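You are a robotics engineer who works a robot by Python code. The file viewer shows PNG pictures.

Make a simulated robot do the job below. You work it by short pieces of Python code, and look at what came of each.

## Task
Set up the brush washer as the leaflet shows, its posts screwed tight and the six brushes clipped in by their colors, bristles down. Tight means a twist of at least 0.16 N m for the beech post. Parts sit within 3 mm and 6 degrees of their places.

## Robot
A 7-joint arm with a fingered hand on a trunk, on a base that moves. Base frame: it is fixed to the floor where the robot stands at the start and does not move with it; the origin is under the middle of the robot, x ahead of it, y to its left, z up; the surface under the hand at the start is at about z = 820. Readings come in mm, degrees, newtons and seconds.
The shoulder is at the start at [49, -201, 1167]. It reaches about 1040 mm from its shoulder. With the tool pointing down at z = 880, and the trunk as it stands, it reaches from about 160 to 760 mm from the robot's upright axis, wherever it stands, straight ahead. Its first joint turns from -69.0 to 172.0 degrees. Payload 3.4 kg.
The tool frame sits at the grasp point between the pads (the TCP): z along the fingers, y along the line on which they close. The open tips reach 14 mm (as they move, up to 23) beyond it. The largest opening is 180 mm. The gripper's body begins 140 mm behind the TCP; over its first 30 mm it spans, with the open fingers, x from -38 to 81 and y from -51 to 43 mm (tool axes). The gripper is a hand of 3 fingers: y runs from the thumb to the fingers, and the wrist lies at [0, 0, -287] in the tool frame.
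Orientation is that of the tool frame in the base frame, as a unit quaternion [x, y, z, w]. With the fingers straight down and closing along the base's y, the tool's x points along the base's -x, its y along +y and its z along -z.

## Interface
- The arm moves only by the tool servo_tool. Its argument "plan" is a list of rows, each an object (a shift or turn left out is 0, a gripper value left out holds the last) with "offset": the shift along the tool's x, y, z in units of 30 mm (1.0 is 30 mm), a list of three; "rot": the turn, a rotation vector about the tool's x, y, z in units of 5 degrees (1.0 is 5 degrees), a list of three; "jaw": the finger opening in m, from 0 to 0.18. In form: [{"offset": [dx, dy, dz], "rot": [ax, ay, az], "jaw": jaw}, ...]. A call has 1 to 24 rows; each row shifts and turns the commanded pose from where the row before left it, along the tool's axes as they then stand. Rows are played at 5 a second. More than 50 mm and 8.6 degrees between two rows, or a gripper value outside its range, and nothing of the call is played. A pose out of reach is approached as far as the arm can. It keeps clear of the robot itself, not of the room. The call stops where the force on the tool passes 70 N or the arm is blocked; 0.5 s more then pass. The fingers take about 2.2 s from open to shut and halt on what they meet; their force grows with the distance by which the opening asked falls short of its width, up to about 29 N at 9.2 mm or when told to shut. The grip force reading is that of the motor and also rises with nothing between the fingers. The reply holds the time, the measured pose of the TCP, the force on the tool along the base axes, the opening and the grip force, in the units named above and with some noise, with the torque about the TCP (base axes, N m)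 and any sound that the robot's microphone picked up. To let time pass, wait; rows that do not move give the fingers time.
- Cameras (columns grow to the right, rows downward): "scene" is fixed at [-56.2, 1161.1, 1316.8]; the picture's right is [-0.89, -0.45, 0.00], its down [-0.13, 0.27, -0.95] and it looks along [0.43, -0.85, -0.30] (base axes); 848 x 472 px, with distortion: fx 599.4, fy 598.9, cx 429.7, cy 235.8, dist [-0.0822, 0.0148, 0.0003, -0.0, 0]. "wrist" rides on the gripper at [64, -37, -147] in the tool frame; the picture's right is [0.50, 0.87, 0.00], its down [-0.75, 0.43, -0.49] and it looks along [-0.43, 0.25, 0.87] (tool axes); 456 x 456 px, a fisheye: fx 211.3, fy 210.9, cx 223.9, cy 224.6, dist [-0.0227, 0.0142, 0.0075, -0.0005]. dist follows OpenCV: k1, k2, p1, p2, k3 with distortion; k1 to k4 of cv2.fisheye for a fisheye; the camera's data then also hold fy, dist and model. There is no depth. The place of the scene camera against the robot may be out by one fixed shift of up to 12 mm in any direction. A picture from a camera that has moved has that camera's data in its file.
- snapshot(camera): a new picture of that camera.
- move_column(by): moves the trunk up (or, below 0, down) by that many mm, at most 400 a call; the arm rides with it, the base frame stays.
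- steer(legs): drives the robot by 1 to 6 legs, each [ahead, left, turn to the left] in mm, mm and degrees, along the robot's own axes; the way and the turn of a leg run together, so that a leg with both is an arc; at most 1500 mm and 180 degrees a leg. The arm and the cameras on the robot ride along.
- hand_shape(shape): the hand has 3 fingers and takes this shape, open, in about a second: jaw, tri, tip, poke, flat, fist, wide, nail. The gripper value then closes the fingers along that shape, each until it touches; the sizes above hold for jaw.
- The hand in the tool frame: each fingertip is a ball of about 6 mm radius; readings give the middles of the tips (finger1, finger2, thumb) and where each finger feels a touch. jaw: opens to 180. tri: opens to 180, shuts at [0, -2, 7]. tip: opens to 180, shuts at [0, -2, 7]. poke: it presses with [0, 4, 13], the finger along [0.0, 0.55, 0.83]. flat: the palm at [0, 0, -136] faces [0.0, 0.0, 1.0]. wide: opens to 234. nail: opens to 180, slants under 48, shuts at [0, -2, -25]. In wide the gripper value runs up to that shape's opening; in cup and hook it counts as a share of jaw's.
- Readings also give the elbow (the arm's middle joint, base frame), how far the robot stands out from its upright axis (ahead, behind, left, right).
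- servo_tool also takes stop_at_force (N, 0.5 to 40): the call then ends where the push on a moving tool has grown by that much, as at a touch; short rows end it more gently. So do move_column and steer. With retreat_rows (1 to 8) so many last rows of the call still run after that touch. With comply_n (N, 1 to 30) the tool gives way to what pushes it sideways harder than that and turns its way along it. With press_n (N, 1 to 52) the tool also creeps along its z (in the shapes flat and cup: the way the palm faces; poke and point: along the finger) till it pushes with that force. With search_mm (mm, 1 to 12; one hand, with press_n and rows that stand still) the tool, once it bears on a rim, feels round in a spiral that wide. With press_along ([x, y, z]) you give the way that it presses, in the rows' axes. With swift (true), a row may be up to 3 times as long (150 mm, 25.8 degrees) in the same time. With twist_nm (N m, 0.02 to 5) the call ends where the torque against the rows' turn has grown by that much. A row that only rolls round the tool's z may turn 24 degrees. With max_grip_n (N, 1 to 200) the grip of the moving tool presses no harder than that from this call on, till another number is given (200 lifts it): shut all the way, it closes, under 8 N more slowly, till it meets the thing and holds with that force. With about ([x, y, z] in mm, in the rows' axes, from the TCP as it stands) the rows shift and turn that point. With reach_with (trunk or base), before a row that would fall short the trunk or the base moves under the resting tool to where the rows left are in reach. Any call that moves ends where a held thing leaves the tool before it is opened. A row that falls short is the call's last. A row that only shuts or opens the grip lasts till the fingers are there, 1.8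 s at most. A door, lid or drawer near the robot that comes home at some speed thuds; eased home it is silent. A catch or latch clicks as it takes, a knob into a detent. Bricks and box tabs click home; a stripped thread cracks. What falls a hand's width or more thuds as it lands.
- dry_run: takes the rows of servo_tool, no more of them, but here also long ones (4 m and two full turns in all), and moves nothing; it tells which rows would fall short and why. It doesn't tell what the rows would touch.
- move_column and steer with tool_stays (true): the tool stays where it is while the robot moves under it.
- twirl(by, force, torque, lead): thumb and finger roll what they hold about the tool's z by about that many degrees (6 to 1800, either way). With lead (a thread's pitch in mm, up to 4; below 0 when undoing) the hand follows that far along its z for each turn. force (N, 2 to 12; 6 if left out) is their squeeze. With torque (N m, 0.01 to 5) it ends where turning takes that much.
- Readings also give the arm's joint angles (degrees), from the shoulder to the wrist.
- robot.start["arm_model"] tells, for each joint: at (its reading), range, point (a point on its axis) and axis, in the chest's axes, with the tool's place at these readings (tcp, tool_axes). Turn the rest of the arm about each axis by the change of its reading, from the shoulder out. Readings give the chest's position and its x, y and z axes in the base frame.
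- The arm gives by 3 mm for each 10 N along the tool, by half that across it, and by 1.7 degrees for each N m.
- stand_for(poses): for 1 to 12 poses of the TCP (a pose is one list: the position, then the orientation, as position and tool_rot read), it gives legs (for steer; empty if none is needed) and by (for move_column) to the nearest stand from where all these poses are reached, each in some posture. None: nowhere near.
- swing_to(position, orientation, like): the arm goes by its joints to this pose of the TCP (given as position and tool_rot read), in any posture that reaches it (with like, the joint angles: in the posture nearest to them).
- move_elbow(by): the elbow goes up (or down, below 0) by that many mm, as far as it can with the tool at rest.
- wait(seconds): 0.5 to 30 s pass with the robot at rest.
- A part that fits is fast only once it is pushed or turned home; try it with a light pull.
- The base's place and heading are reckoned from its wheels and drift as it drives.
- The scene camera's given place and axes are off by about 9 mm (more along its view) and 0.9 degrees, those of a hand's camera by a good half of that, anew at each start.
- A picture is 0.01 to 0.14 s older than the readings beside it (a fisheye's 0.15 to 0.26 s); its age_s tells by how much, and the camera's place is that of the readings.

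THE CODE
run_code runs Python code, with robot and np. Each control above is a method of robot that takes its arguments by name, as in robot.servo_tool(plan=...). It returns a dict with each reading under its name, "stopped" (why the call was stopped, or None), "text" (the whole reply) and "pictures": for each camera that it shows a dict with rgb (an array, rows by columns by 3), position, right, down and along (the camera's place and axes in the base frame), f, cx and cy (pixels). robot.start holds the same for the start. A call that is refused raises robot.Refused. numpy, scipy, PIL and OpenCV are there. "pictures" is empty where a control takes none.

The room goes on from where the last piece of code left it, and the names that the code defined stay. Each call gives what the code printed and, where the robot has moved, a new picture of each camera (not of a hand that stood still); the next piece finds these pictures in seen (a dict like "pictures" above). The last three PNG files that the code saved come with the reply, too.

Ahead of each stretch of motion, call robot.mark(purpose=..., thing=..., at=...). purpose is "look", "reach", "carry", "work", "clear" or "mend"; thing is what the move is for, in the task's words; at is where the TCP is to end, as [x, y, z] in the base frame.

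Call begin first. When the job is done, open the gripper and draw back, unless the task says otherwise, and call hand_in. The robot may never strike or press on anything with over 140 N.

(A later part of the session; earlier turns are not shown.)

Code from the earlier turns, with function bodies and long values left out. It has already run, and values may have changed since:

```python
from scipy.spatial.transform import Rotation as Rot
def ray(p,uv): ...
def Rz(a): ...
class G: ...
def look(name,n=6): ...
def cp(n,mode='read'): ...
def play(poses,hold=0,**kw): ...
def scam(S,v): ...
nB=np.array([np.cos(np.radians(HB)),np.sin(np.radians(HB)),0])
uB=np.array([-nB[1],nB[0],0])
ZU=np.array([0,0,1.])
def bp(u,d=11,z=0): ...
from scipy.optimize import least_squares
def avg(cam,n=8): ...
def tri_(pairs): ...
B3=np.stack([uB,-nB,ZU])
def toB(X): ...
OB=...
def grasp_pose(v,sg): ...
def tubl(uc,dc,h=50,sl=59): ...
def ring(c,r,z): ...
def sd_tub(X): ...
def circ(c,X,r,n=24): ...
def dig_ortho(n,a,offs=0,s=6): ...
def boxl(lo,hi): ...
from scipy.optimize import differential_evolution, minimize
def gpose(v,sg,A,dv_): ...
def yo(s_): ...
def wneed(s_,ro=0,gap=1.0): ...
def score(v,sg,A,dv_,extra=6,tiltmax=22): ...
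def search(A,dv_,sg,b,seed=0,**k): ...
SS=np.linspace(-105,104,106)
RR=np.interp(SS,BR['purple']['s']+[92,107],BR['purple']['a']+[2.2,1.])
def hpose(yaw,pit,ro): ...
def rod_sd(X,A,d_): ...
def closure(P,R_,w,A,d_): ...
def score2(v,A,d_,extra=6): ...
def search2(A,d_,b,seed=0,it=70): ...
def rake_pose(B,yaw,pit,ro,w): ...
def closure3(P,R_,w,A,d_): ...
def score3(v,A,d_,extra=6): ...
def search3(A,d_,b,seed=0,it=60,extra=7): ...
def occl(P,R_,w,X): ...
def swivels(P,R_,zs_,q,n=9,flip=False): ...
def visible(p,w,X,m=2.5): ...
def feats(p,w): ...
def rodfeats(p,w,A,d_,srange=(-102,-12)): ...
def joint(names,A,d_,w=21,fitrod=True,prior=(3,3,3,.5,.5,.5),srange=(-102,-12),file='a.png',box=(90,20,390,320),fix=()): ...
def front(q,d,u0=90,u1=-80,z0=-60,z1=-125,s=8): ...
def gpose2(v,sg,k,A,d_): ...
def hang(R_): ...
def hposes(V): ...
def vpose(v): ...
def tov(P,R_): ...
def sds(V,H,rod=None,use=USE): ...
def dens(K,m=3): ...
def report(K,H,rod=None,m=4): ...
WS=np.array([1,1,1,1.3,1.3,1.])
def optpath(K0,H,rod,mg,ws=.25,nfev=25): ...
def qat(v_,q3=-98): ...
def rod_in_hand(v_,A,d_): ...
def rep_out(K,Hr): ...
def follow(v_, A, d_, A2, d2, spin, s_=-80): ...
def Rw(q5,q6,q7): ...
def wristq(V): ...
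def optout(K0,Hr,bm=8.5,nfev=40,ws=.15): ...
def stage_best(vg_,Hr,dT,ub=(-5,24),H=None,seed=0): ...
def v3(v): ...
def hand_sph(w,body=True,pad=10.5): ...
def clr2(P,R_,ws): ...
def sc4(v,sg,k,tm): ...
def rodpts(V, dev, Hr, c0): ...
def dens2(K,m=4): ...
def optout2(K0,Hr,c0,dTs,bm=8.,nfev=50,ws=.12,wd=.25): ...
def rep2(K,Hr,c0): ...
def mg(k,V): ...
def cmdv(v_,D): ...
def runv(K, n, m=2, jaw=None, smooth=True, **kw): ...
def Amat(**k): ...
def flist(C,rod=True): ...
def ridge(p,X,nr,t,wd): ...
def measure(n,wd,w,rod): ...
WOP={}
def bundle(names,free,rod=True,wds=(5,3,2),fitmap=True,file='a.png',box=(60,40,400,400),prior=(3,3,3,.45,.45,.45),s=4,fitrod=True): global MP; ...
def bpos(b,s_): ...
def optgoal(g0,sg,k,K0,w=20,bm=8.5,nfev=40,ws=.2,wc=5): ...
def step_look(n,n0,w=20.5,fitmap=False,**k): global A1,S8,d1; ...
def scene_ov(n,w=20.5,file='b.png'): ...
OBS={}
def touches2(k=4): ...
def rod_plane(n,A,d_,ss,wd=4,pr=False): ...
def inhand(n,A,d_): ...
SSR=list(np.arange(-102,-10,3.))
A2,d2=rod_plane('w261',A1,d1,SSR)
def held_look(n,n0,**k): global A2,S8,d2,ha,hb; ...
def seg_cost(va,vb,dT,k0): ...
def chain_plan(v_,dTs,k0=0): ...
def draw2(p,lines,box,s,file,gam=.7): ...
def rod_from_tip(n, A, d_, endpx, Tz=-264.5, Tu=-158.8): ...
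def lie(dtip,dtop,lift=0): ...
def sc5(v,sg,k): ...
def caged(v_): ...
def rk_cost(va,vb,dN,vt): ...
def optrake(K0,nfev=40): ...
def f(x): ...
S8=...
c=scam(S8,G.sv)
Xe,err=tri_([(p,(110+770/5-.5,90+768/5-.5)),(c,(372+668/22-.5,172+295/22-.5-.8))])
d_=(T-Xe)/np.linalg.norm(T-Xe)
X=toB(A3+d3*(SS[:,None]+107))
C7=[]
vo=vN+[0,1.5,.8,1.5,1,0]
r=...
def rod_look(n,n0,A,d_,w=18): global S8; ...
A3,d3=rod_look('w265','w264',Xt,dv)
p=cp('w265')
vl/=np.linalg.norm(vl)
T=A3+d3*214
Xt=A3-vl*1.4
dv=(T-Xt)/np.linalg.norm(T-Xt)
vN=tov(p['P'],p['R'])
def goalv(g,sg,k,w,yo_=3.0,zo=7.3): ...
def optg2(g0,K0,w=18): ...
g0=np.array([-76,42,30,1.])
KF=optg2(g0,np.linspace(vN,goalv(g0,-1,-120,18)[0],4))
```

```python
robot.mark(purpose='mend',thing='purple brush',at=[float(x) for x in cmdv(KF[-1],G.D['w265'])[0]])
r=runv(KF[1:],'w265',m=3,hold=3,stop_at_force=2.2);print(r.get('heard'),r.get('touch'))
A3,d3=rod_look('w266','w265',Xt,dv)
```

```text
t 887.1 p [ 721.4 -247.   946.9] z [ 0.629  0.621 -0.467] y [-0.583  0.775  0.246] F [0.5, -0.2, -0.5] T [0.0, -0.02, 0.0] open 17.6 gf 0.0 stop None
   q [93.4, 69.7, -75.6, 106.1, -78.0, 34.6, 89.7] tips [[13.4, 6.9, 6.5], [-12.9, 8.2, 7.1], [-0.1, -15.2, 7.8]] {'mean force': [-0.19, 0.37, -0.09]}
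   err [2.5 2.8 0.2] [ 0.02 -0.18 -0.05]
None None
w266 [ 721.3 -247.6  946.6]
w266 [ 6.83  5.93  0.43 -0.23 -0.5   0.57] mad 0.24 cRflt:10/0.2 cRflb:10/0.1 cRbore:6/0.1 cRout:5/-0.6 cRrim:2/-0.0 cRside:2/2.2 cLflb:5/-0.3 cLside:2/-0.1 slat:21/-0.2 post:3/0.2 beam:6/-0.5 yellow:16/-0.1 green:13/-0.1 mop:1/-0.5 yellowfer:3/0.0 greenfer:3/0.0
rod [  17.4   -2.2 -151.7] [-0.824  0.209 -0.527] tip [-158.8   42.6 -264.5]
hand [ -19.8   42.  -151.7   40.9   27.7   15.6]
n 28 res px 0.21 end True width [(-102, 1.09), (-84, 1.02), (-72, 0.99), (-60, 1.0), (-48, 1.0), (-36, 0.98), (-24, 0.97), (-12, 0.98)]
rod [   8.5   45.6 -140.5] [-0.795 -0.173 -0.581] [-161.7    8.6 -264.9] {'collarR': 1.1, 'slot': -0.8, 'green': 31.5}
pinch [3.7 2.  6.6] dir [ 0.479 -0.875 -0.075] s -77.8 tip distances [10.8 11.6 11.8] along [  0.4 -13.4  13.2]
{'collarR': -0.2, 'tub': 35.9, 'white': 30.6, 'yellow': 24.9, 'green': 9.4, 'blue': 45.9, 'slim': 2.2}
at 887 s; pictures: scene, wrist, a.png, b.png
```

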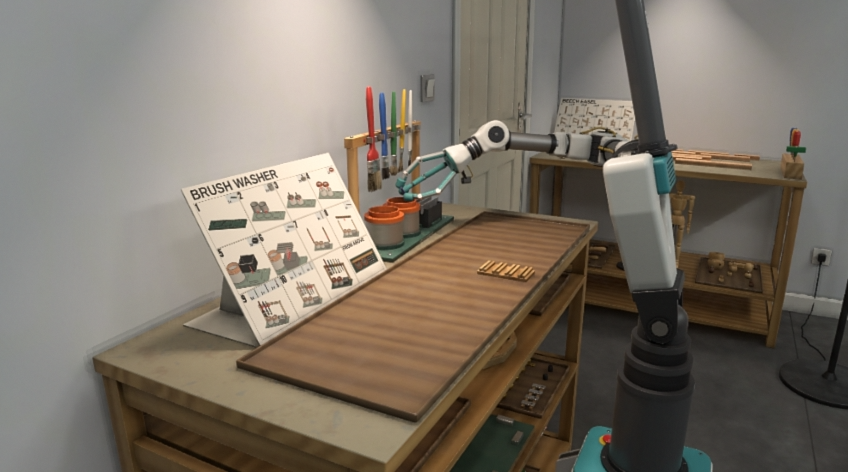

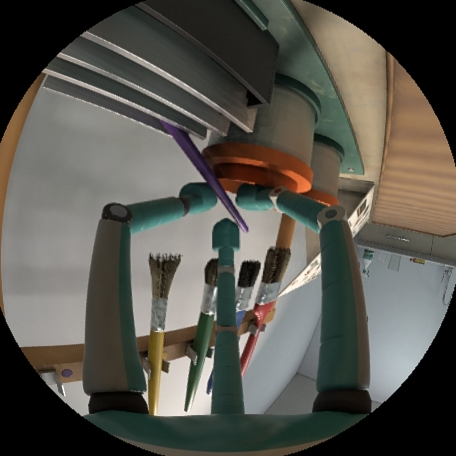

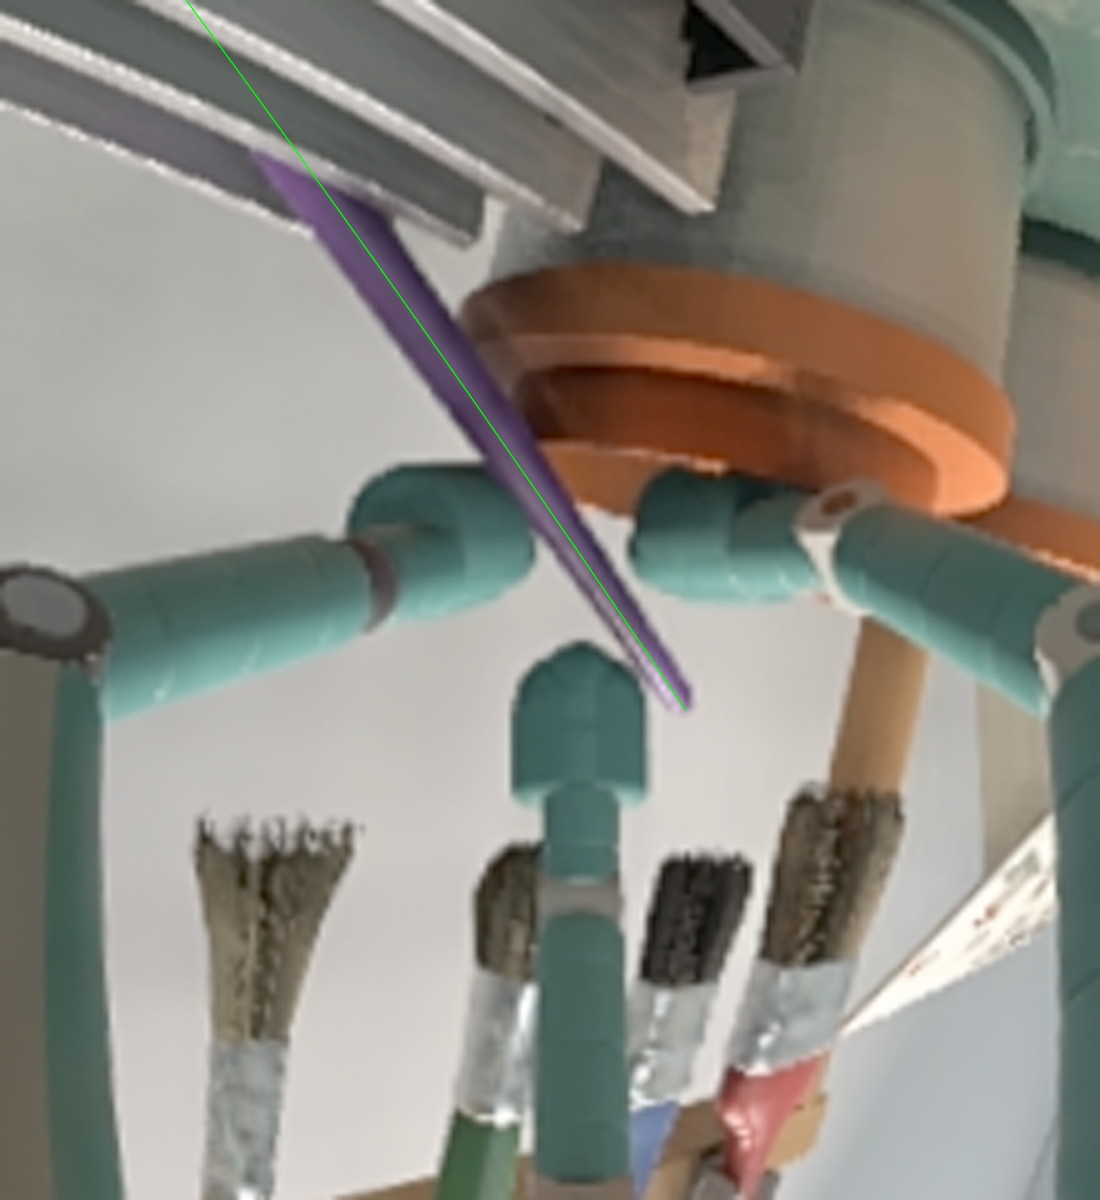

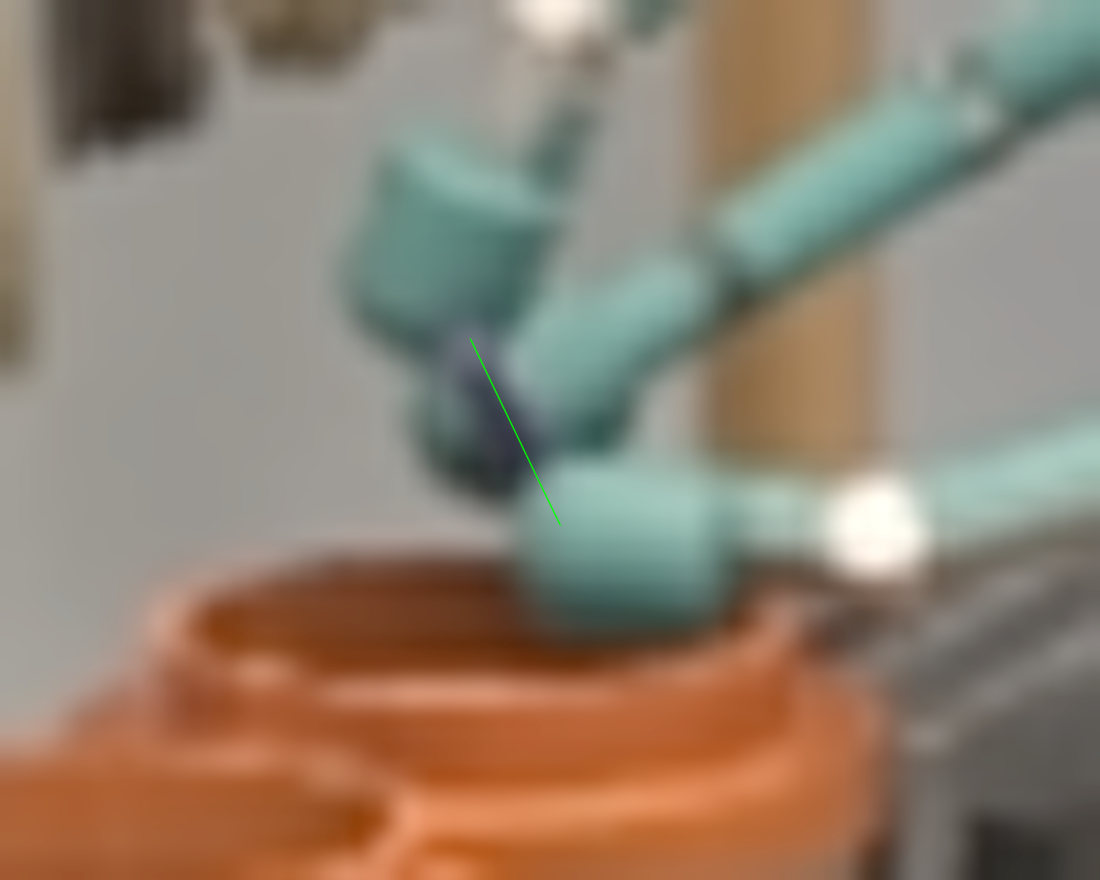

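```python
t0,R0_=G.cmd;t=t0+R0_@np.array([.75,.43,-.7])
r=play([(t,R0_,None),(t,R0_,None),(t,R0_,0.)],hold=4,max_grip_n=4.5)
print(r.get('heard'));touches2(2)
p=cp('w266');ha=p['R'].T@(A3-p['P'])-[.75,.43,-.7];hb=p['R'].T@d3
held_look('w267','w266');draw2(scam(S8,G.sv),[np.linspace(A2,A2+d2*60,5)],(380,172,430,212),22,'b.png')
```

```text
t 888.9 p [ 719.2 -247.3  946.1] z [ 0.629  0.621 -0.467] y [-0.583  0.775  0.246] F [-0.4, 0.0, 0.1] T [0.0, -0.01, 0.03] open 4.7 gf 2.9 stop None
   q [93.4, 69.8, -75.6, 106.3, -78.2, 34.5, 90.0] tips [[11.3, 6.2, 8.4], [-4.9, 1.9, 5.9], [-0.2, -6.7, 6.8]] {'mean force': [0.13, -0.43, 0.22], 'touch': [[7.0, 5.5, 7.9], [-1.4, 1.2, 7.0], [1.7, -3.8, 6.2]]}
   err [ 1.4  2.6 -0.4] [ 0.02 -0.18 -0.05]
None
tips [[11.2, 7.0, 7.7], [-4.9, 1.9, 5.9], [-0.2, -6.7, 6.8]] open 4.7 gf [3.  2.8] F [ 0.4  -0.06  0.57]
  digit 0 2 [-4.3 -2.1  0.4] [0.3 0.4 0.1]
  digit 1 2 [ 3.8 -1.3  1.3] [0.1 0.1 0.2]
  digit 2 2 [2.6 3.1 0.7] [0.2 0.1 0.5]
w267 [ 719.1 -248.2  946.5]
w267 [ 8.13  6.57  0.5  -0.32 -0.72  0.52] mad 0.3 cRflt:10/0.3 cRflb:10/-0.0 cRout:6/0.2 cRbore:4/-0.1 cRrim:1/-0.6 cRside:2/2.5 cLflt:3/-0.3 cLflb:4/-0.2 cLside:3/0.0 slat:21/-0.0 post:3/0.2 beam:8/-0.7 yellow:16/0.1 green:15/0.1 mop:1/-1.0 yellowfer:3/-0.3 greenfer:3/-0.5
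rod [  17.4   -2.2 -151.7] [-0.824  0.209 -0.527] tip [-158.8   42.6 -264.5]
hand [ -19.6   42.9 -152.2   40.9   27.7   15.5]
n 17 res px 0.18 end True width [(-102, 1.13), (-87, 0.64), (-75, 0.86), (-54, 0.99), (-42, 1.02), (-30, 1.03), (-18, 0.99)]
pinch [5.  2.5 7.8] dir [ 0.444 -0.892 -0.084] s -74.6 tip distances [7.6 9.4 8.8] along [-1.3 -3.7  6. ]
rod [  12.8   47.8 -141.7] [-0.812 -0.194 -0.551] tip [-160.9    6.3 -259.5] {'collarR': 1.6, 'tub': 37.0, 'white': 31.6, 'yellow': 26.8, 'green': 13.7, 'blue': 48.6, 'slim': 3.1}
at 890 s; pictures: scene, wrist, a.png, b.png
```

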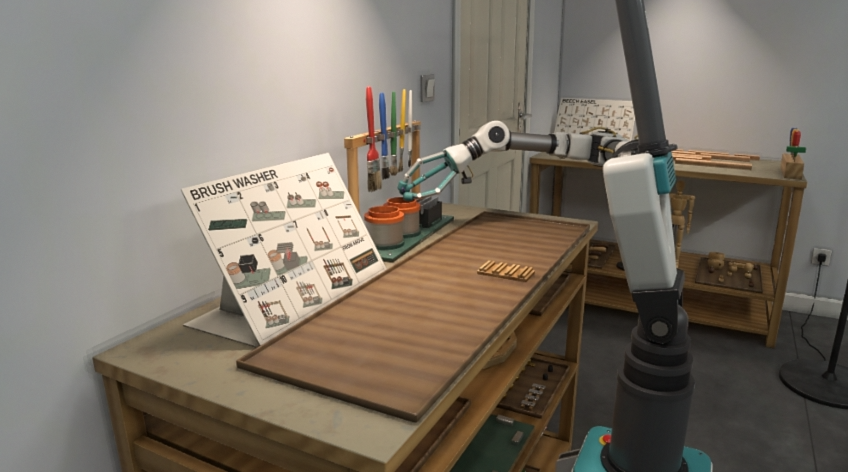

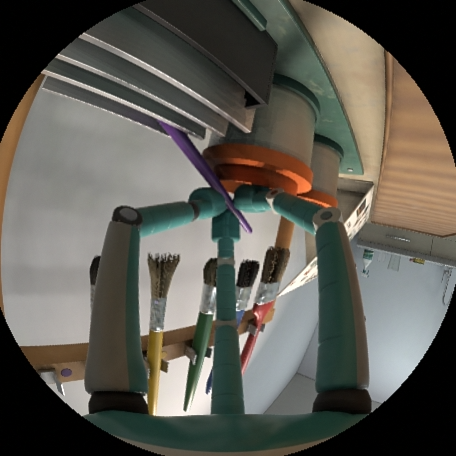

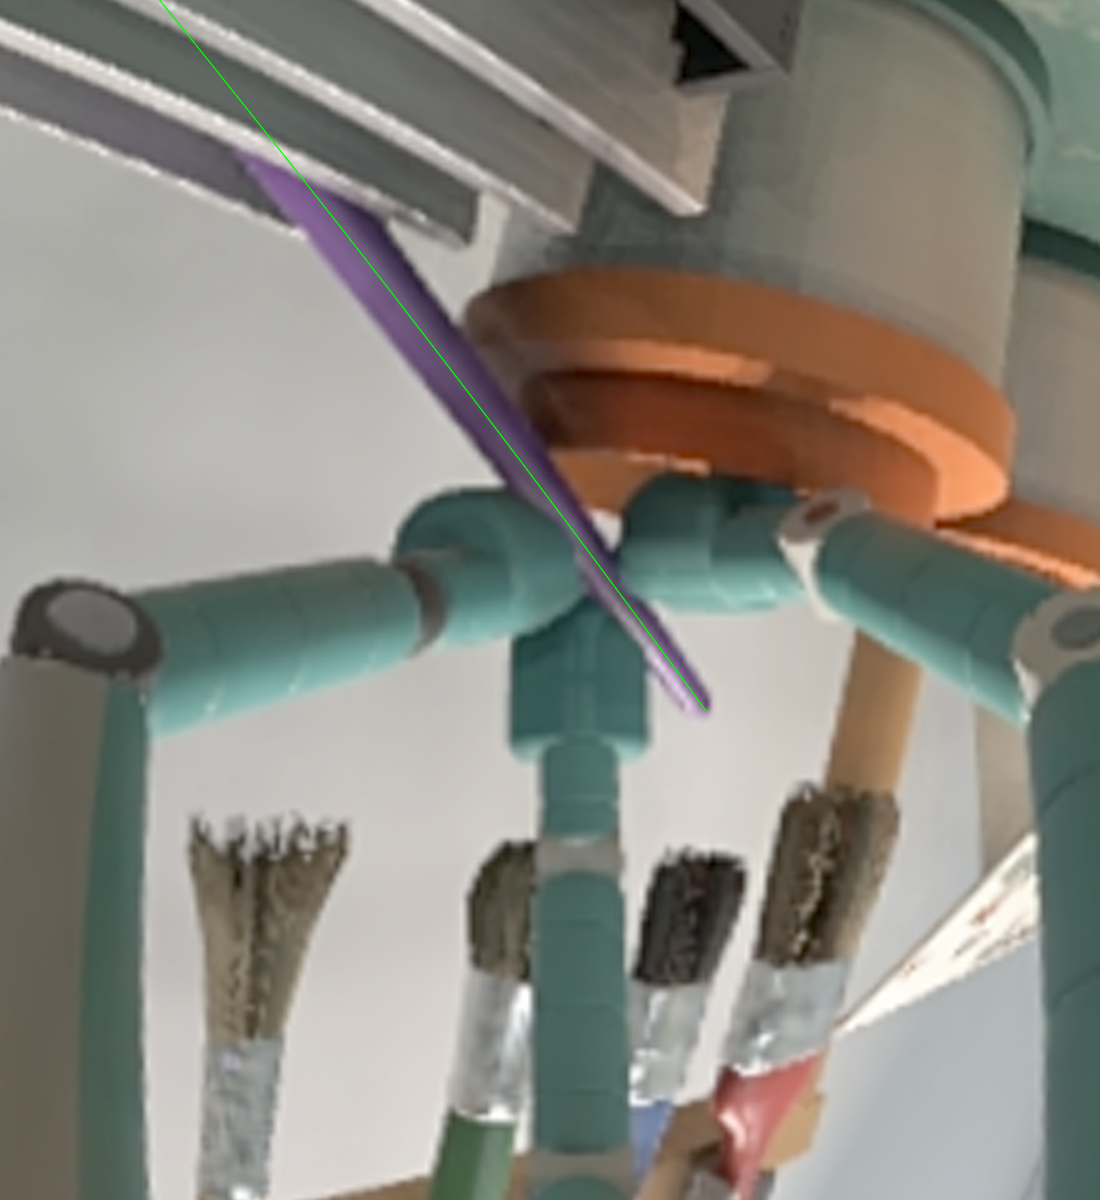

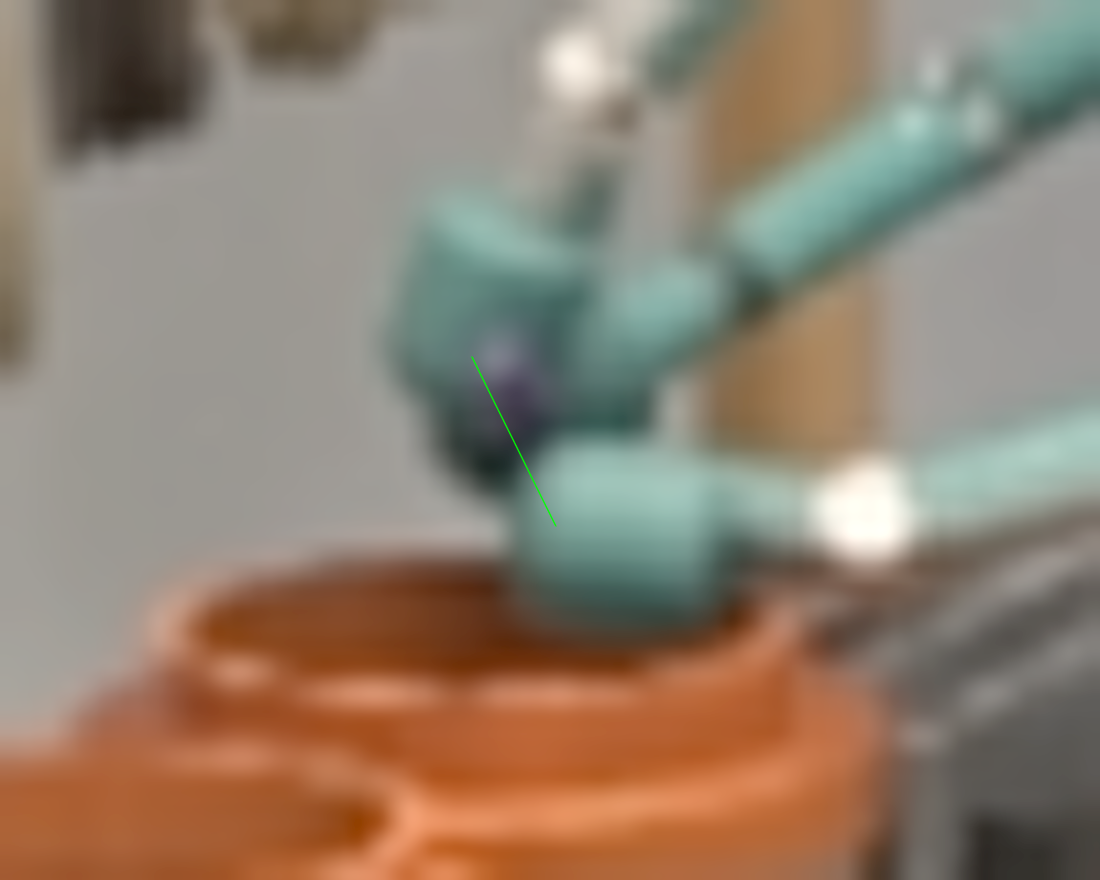

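```python
p=cp('w267');vN=tov(p['P'],p['R']);Xt,dv=A2.copy(),d2.copy();Hr=rod_in_hand(vN,Xt,dv)
Cs=Xt+dv*125;Q=Rz(-2);v1=tov(Cs+Q@(p['P']-Cs),Q@p['R'])
K=np.array([vN,(vN+v1)/2+[1.5,1,2.5,0,0,0],v1+[3,2.2,7,0,0,0]]+[v1+[3-h*.04,2.2+.27*h,7+h,0,0,0] for h in(8,16,24)])
RUSE=['collarR','slot','floor','rwall','green','yellow'];rep_out(K,Hr)
robot.mark(purpose='mend',thing='purple brush',at=[float(x) for x in cmdv(K[-1],G.D['w267'])[0]])
r=runv(K[1:],'w267',m=2,hold=2,stop_at_force=2.0,max_grip_n=5.5);print(r.get('heard'))
held_look('w268','w267');draw2(scam(S8,G.sv),[np.linspace(A2,A2+d2*150,5)],(380,160,440,212),18,'b.png')
```

```text
[-19.6, 42.9, -152.2, 40.9, 27.7, 15.5] {'collarR': 1.0, 'green': 12.8, 'yellow': 26.5} rod {'rwall': -3.3, 'collarR': -0.4} ends [[11.0, 47.0, -143.0], [-157.0, 7.0, -257.0]]
[-17.8, 42.6, -149.7, 39.9, 27.7, 15.5] {'collarR': 1.7, 'green': 9.9, 'yellow': 26.2} rod {'rwall': -3.0, 'collarR': -0.2} ends [[13.0, 47.0, -140.0], [-156.0, 9.0, -254.0]]
[-15.9, 42.6, -145.2, 38.9, 27.7, 15.5] {'collarR': 5.1, 'green': 5.4, 'yellow': 25.4} rod {'rwall': -1.7, 'slot': -0.1} ends [[15.0, 46.0, -136.0], [-154.0, 12.0, -250.0]]
[-16.3, 44.8, -137.2, 38.9, 27.7, 15.5] {'green': 1.1, 'collarR': 10.3, 'yellow': 24.1} rod {'rwall': -1.1, 'slot': 0.1} ends [[15.0, 48.0, -128.0], [-155.0, 14.0, -242.0]]
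[-16.6, 47.0, -129.2, 38.9, 27.7, 15.5] {'green': -0.0, 'collarR': 16.4, 'yellow': 18.3} rod {'rwall': -1.4, 'slot': 0.2} ends [[14.0, 50.0, -120.0], [-155.0, 16.0, -234.0]]
[-16.9, 49.1, -121.2, 38.9, 27.7, 15.5] {'green': -0.2, 'yellow': 13.7, 'white': 23.2} rod {'rwall': -1.7, 'slot': 0.7} ends [[14.0, 53.0, -112.0], [-155.0, 18.0, -226.0]]
t 892.5 p [ 713.2 -246.2  976.6] z [ 0.649  0.597 -0.472] y [-0.555  0.795  0.244] F [-1.0, 0.1, -0.3] T [0.02, -0.01, 0.01] open 2.6 gf 4.1 stop None
   q [97.4, 70.1, -74.6, 108.4, -82.4, 38.0, 98.2] tips [[10.4, 7.0, 7.9], [-4.9, 1.9, 5.9], [-0.2, -6.7, 6.8]] {'mean force': [-0.05, -0.85, 0.4], 'touch': [[7.5, 4.1, 7.9], [-2.6, 1.0, 6.7], [2.9, -4.0, 7.8]]}
   err [ 1.8  1.5 -0.9] [-0.18 -0.02 -0.05]
None
w268 [ 713.  -246.3  977.8]
w268 [ 6.56  6.66 -0.03 -0.21 -0.46  0.58] mad 0.35 cRbore:28/0.0 cRout:11/-0.1 cRflt:11/0.4 cRflb:11/0.2 cRrim:6/-0.5 cRside:1/0.8 cLbore:12/0.1 cLout:10/-0.6 cLflt:9/-0.0 cLflb:8/0.1 cLside:4/0.2 slat:20/-0.1 post:6/0.1 beam:6/-0.6 yellow:13/0.2 green:14/-0.1 mop:1/-0.3 yellowfer:3/-0.2 greenfer:3/0.2
rod [  17.4   -2.2 -151.7] [-0.824  0.209 -0.527] tip [-158.8   42.6 -264.5]
hand [ -17.4   50.3 -121.8   38.9   27.9   15.6]
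n 21 res px 0.23 end True width [(-102, 1.24), (-90, 0.65), (-75, 0.77), (-57, 0.63), (-45, 0.91), (-33, 0.95), (-21, 0.91)]
pinch [4.1 2.7 7.7] dir [ 0.551 -0.832 -0.062] s -72.1 tip distances [7.7 8.2 8.7] along [-0.1 -4.2  5.5]
rod [  15.4   51.7 -106. ] [-0.765 -0.093 -0.637] tip [-148.3   31.8 -242.3] {'collarR': 28.8, 'tub': 67.0, 'white': 25.0, 'yellow': 15.2, 'green': 2.0, 'blue': 43.0, 'slim': 33.8}
at 893 s; pictures: scene, wrist, a.png, b.png
```

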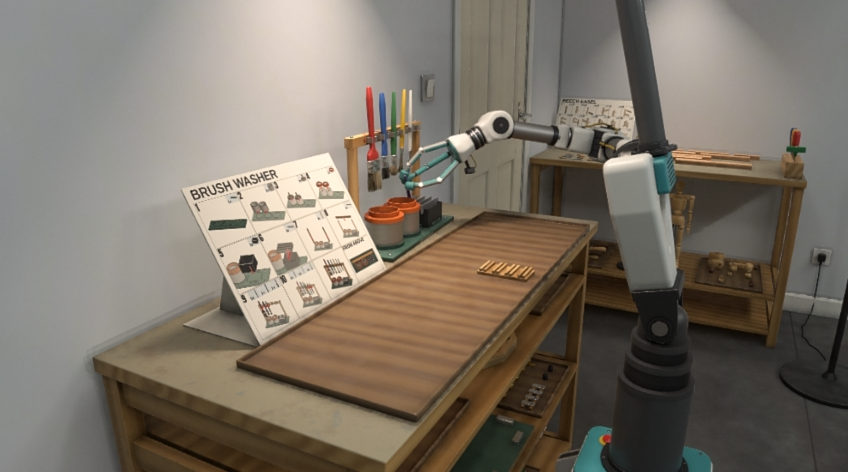

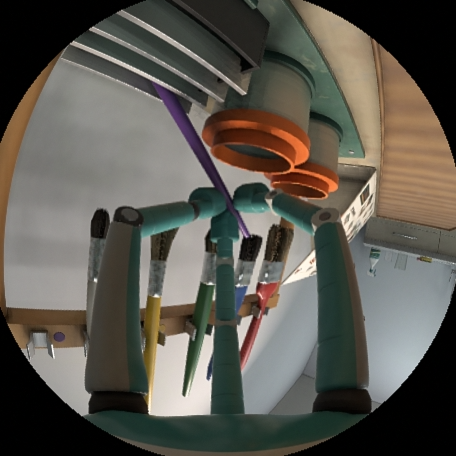

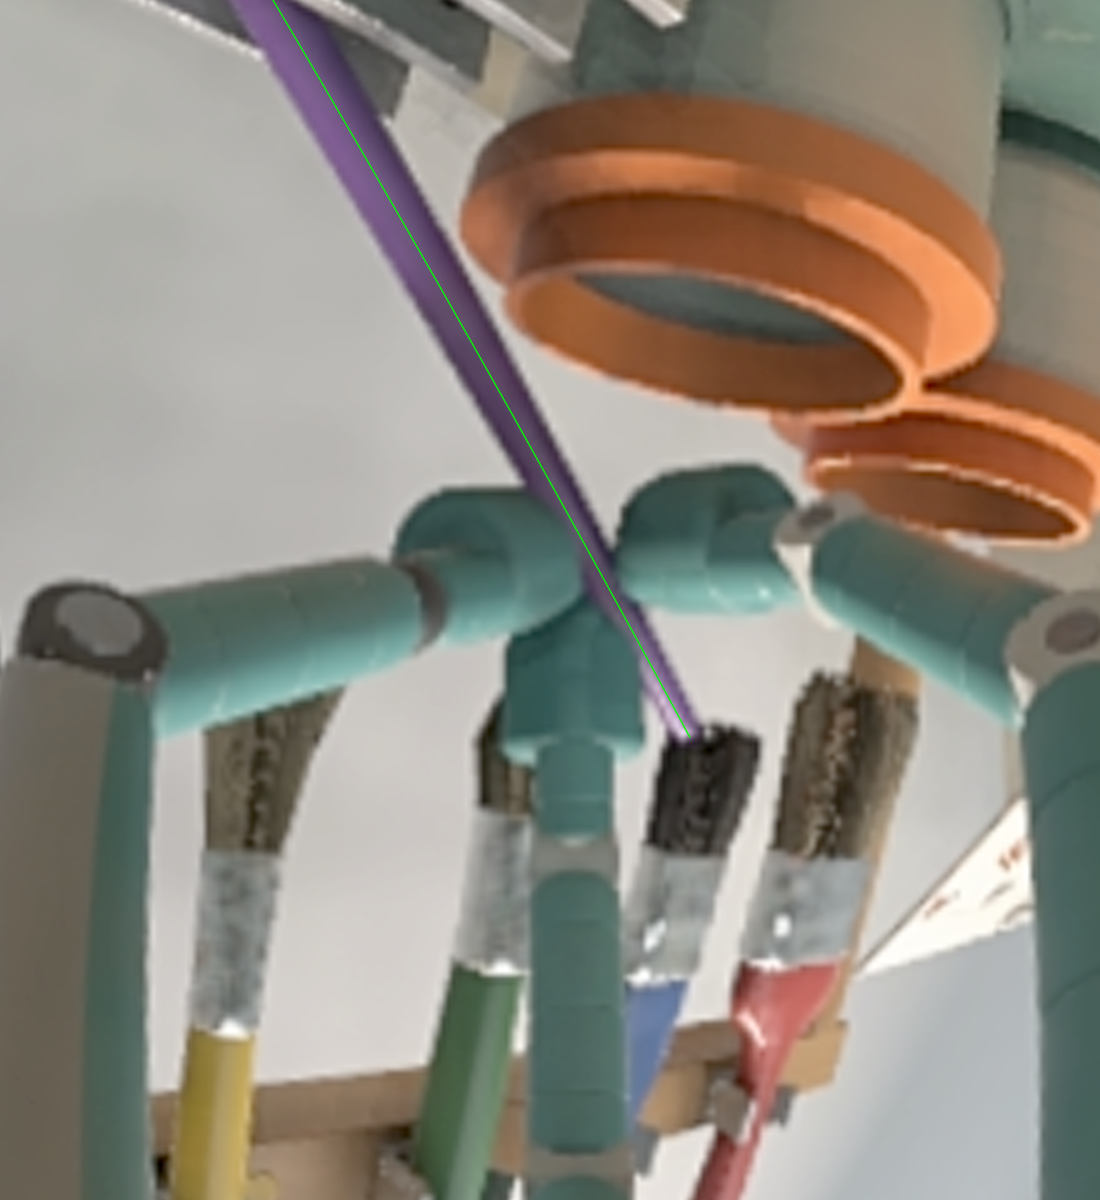

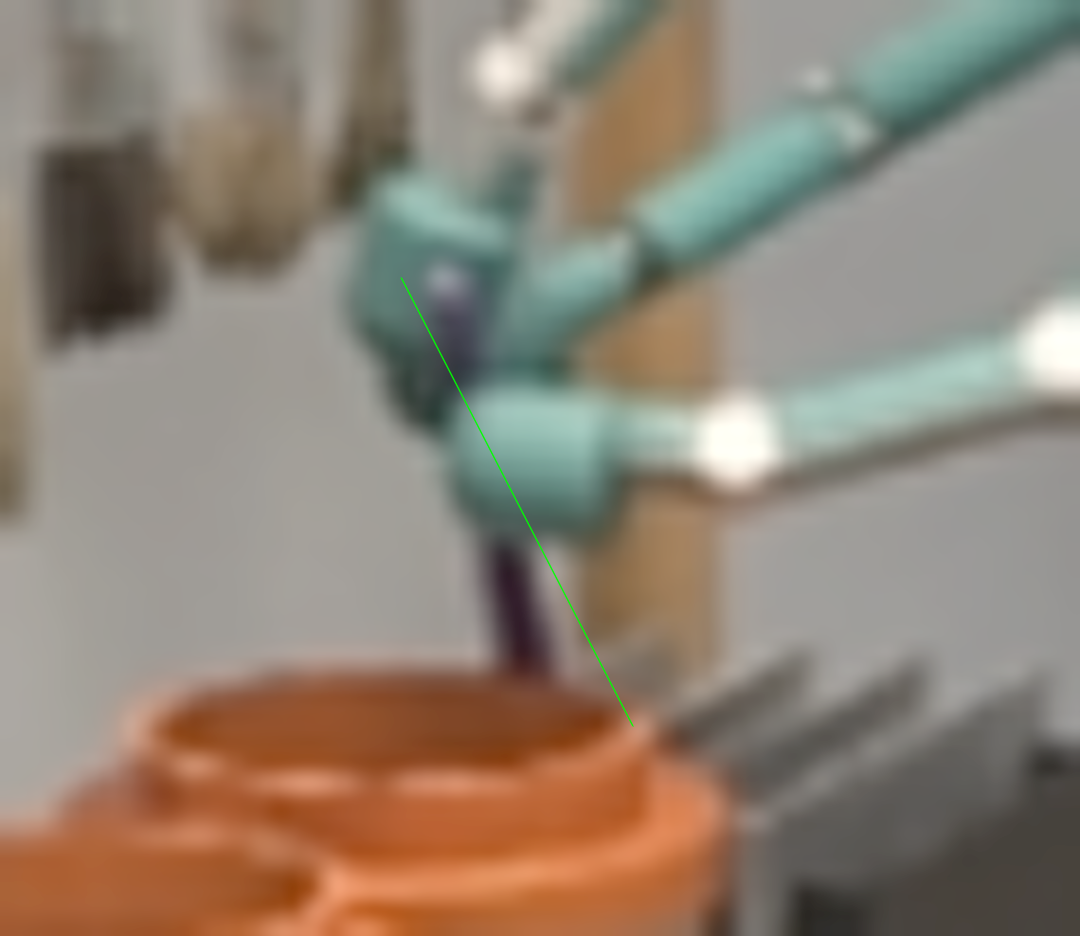

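```python
def two_view(n,A,d_,pts,S=None):
    # line from the wrist plane (A,d_) and scene pixels (first: top end)
    p=cp(n);c=scam(S8 if S is None else S,G.sv);m=np.cross(A-p['position'],d_);m/=np.linalg.norm(m);X=[]
    for x in pts: ry=ray(c,np.array(x,float));X.append(c['position']+ry*((p['position']-c['position'])@m)/(ry@m))
    d2_=(X[-1]-X[0])/np.linalg.norm(X[-1]-X[0]);ry=A-p['position'];M=np.linalg.lstsq(np.c_[ry,-d2_],X[0]-p['position'],rcond=None)[0]
    print('angle between planes',np.degrees(np.arcsin(abs(ray(c,np.array(pts[0],float))@m))).round(),'end shift',M[1].round(1));return X[0]+d2_*M[1],d2_
A3,d3=two_view('w268',A2,d2,[(380+447/18-.5,160+275/18-.5-.7),(380+525/18-.5,160+670/18-.5-.7)])
print(toB(A3).round(1),(B3@d3).round(3),'tip',toB(A3+d3*214).round(1));inhand('w268',A3,d3)
A3,d3=rod_plane('w268',A3,d3,list(np.arange(-55,30,4.)));print(toB(A3).round(1),(B3@d3).round(3),'tip',toB(A3+d3*214).round(1));inhand('w268',A3,d3)
X=toB(A3+d3*(SS[:,None]+107));print({k:round(float((OB[k](X)-RR).min()),1) for k in('collarR','slot','green','floor','rwall')})
draw2(cp('w268'),[np.linspace(A3,A3+d3*214,20)],(60,0,300,260),5,'a.png',.6)
```

```text
angle between planes 32.0 end shift 3.6
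[   9.    56.6 -106.4] [-0.693 -0.212 -0.689] tip [-139.4   11.3 -253.8]
pinch [4.4 2.8 5.8] dir [ 0.527 -0.845  0.083] s -76.3 tip distances [7.6 8.4 9. ] along [-0.3 -4.2  5.6]
n 20 res px 0.1 end True width [(-55, 0.92), (-39, 0.99), (-23, 0.98), (-7, 1.0), (9, 0.98), (25, 0.99)]
[   9.2   56.8 -106.6] [-0.696 -0.215 -0.685] tip [-139.7   10.8 -253.3]
pinch [4.6 2.8 5.8] dir [ 0.523 -0.848  0.082] s -76.2 tip distances [7.5 8.6 9.1] along [-0.3 -4.2  5.7]
{'collarR': 16.2, 'slot': -0.8, 'green': 18.7, 'floor': 11.0, 'rwall': 16.1}
at 893 s; pictures: a.png
```

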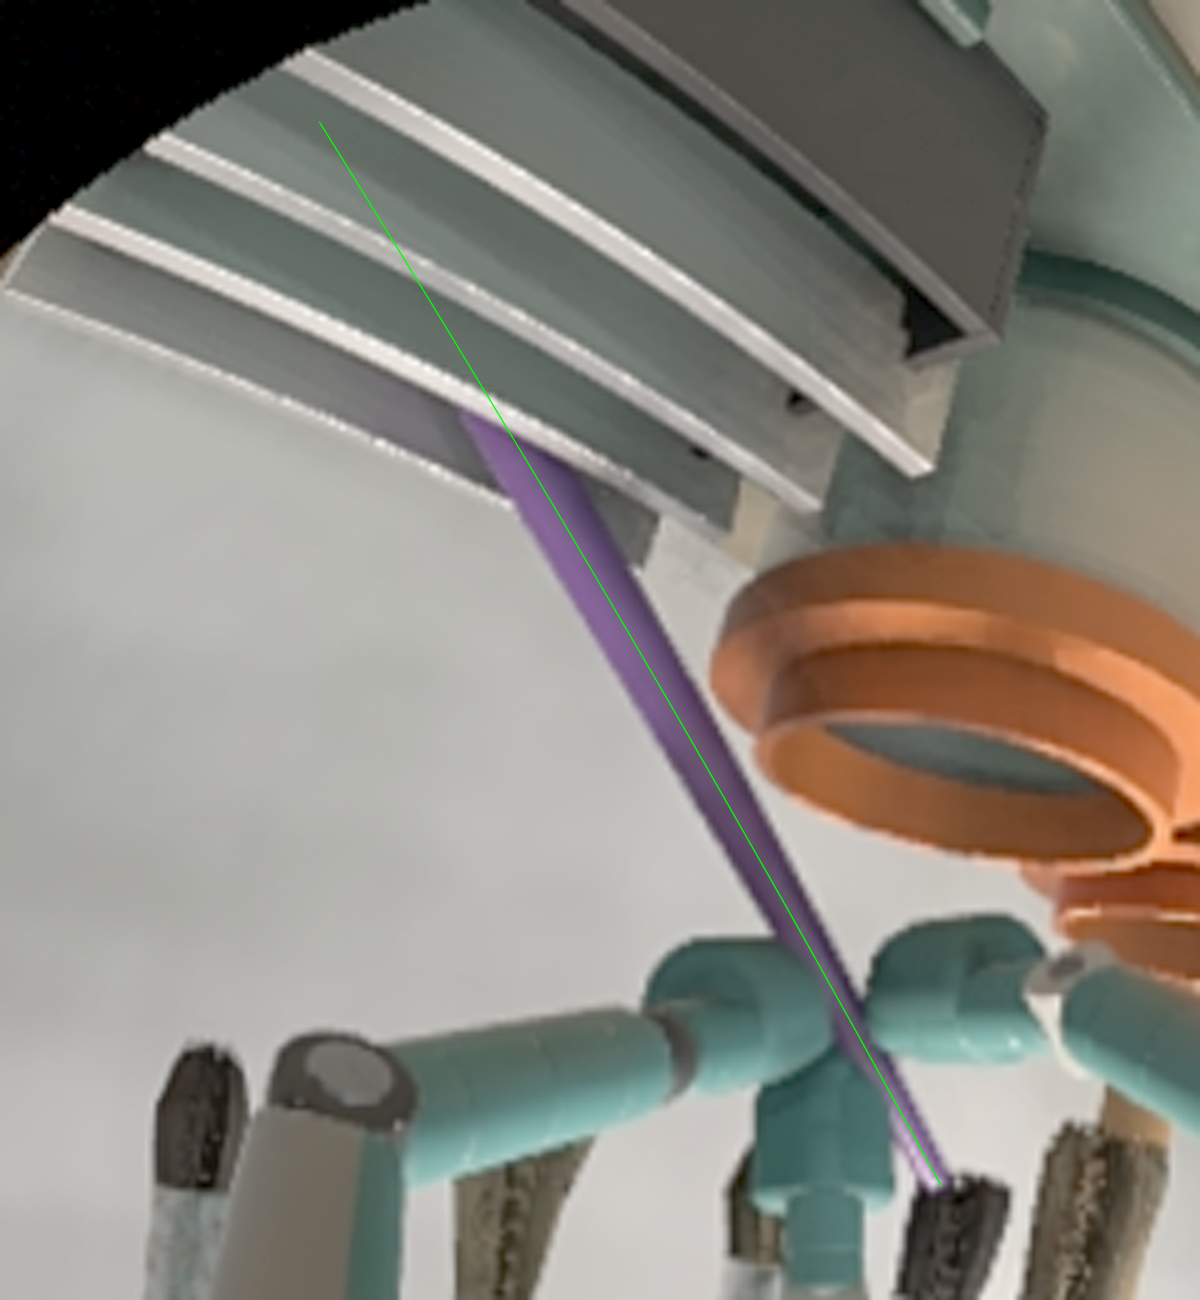

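```python
p=cp('w268');vN=tov(p['P'],p['R']);Xt,dv=A3.copy(),d3.copy();Hr=rod_in_hand(vN,Xt,dv);ha,hb=p['R'].T@(Xt-p['P']),p['R'].T@dv
Tp=Xt+dv*214;nP=np.cross(uB,dv);nP/=np.linalg.norm(nP);eP=np.cross(nP,uB);eP*=np.sign(eP[2]);print((B3@eP).round(3))
def swingv(th,h,du=0,dd=0,sp=0):
    Q=Rot.from_rotvec(nP*np.radians(th)).as_matrix()
    if (Q@dv)[2]>dv[2]: Q=Q.T
    Qs=Rot.from_rotvec(dv*np.radians(sp)).as_matrix();Ps=Tp+Qs@(p['P']-Tp)
    return tov(Tp+Q@(Ps-Tp)+eP*h+uB*du-nB*dd,Q@Qs@p['R'])
K=np.array([vN,swingv(1.5,0,-2),swingv(4,2,-4),swingv(8,8,-3),swingv(12,20,0,0,2),swingv(15,36,2,0,3),swingv(17,52,4,1,4),swingv(18,66,5,6,5),swingv(18,78,5,22,5)])
rep_out(K,Hr);print([qat(v_,-75)[4:].tolist() for v_ in K])
```

```text
[0.    0.299 0.954]
[-17.4, 50.3, -121.8, 38.9, 27.9, 15.6] {'green': 1.6, 'yellow': 14.9, 'white': 24.7} rod {'slot': -0.8, 'floor': 12.2} ends [[8.0, 56.0, -108.0], [-136.0, 12.0, -250.0]]
[-23.1, 51.3, -118.8, 39.9, 27.0, 16.8] {'green': 2.7, 'yellow': 13.8, 'white': 23.2} rod {'slot': -0.8, 'floor': 12.3} ends [[2.0, 57.0, -104.0], [-138.0, 12.0, -250.0]]
[-31.3, 53.4, -112.0, 41.5, 25.4, 18.8] {'green': 8.0, 'yellow': 12.3, 'white': 21.7} rod {'slot': -0.7, 'floor': 12.8} ends [[-7.0, 60.0, -97.0], [-141.0, 13.0, -248.0]]
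[-40.8, 57.4, -99.2, 44.0, 22.8, 21.9] {'yellow': 12.2, 'green': 16.7, 'white': 21.6} rod {'slot': -0.6, 'rwall': 13.2} ends [[-18.0, 64.0, -82.0], [-140.0, 14.0, -242.0]]
[-48.7, 63.3, -81.3, 44.5, 19.0, 24.4] {'yellow': 15.0, 'white': 22.6, 'green': 29.6} rod {'slot': -0.2, 'rwall': 14.4} ends [[-27.0, 70.0, -63.0], [-137.0, 18.0, -230.0]]
[-55.2, 69.6, -61.8, 45.2, 16.5, 26.3] {'yellow': 14.9, 'white': 23.9, 'green': 40.3} rod {'slot': 0.7, 'rwall': 16.9} ends [[-35.0, 77.0, -42.0], [-135.0, 23.0, -215.0]]
[-59.0, 76.3, -43.9, 45.2, 14.6, 27.6] {'yellow': 18.1, 'white': 25.6, 'green': 49.6} rod {'slot': 1.7, 'rwall': 18.9} ends [[-39.0, 84.0, -24.0], [-133.0, 29.0, -199.0]]
[-61.0, 86.0, -29.3, 44.8, 13.4, 28.1] {'yellow': 23.4, 'white': 31.0, 'beam': 51.7} rod {'slot': 4.0, 'yellow': 37.0} ends [[-41.0, 93.0, -9.0], [-133.0, 38.0, -186.0]]
[-61.0, 105.6, -17.8, 44.8, 13.4, 28.1] {'yellow': 34.7, 'white': 42.1, 'beam': 61.0} rod {'slot': 16.9, 'yellow': 45.5} ends [[-41.0, 113.0, 3.0], [-133.0, 57.0, -175.0]]
[[-82.0, 36.0, 97.0], [-78.0, 35.0, 93.0], [-72.0, 34.0, 88.0], [-62.0, 32.0, 79.0], [-54.0, 29.0, 74.0], [-47.0, 28.0, 70.0], [-44.0, 28.0, 69.0], [-43.0, 27.0, 70.0], [-44.0, 28.0, 72.0]]
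at 893 s; pictures: none, as the robot has not moved
```

```python
import inspect
np.set_printoptions(precision=2, suppress=True, linewidth=160)
print(np.array(K))
```

```text
[[ -17.45   50.34 -121.76   38.88   27.9    15.57]
 [ -23.09   51.28 -118.75   39.9    26.99   16.82]
 [ -31.33   53.39 -112.03   41.54   25.43   18.83]
 [ -40.75   57.42  -99.16   43.99   22.84   21.9 ]
 [ -48.72   63.29  -81.33   44.49   19.03   24.37]
 [ -55.22   69.56  -61.76   45.15   16.47   26.32]
 [ -59.02   76.31  -43.87   45.24   14.59   27.56]
 [ -60.97   86.02  -29.29   44.82   13.41   28.13]
 [ -60.97  105.6   -17.84   44.82   13.41   28.13]]
at 893 s; pictures: none, as the robot has not moved
```

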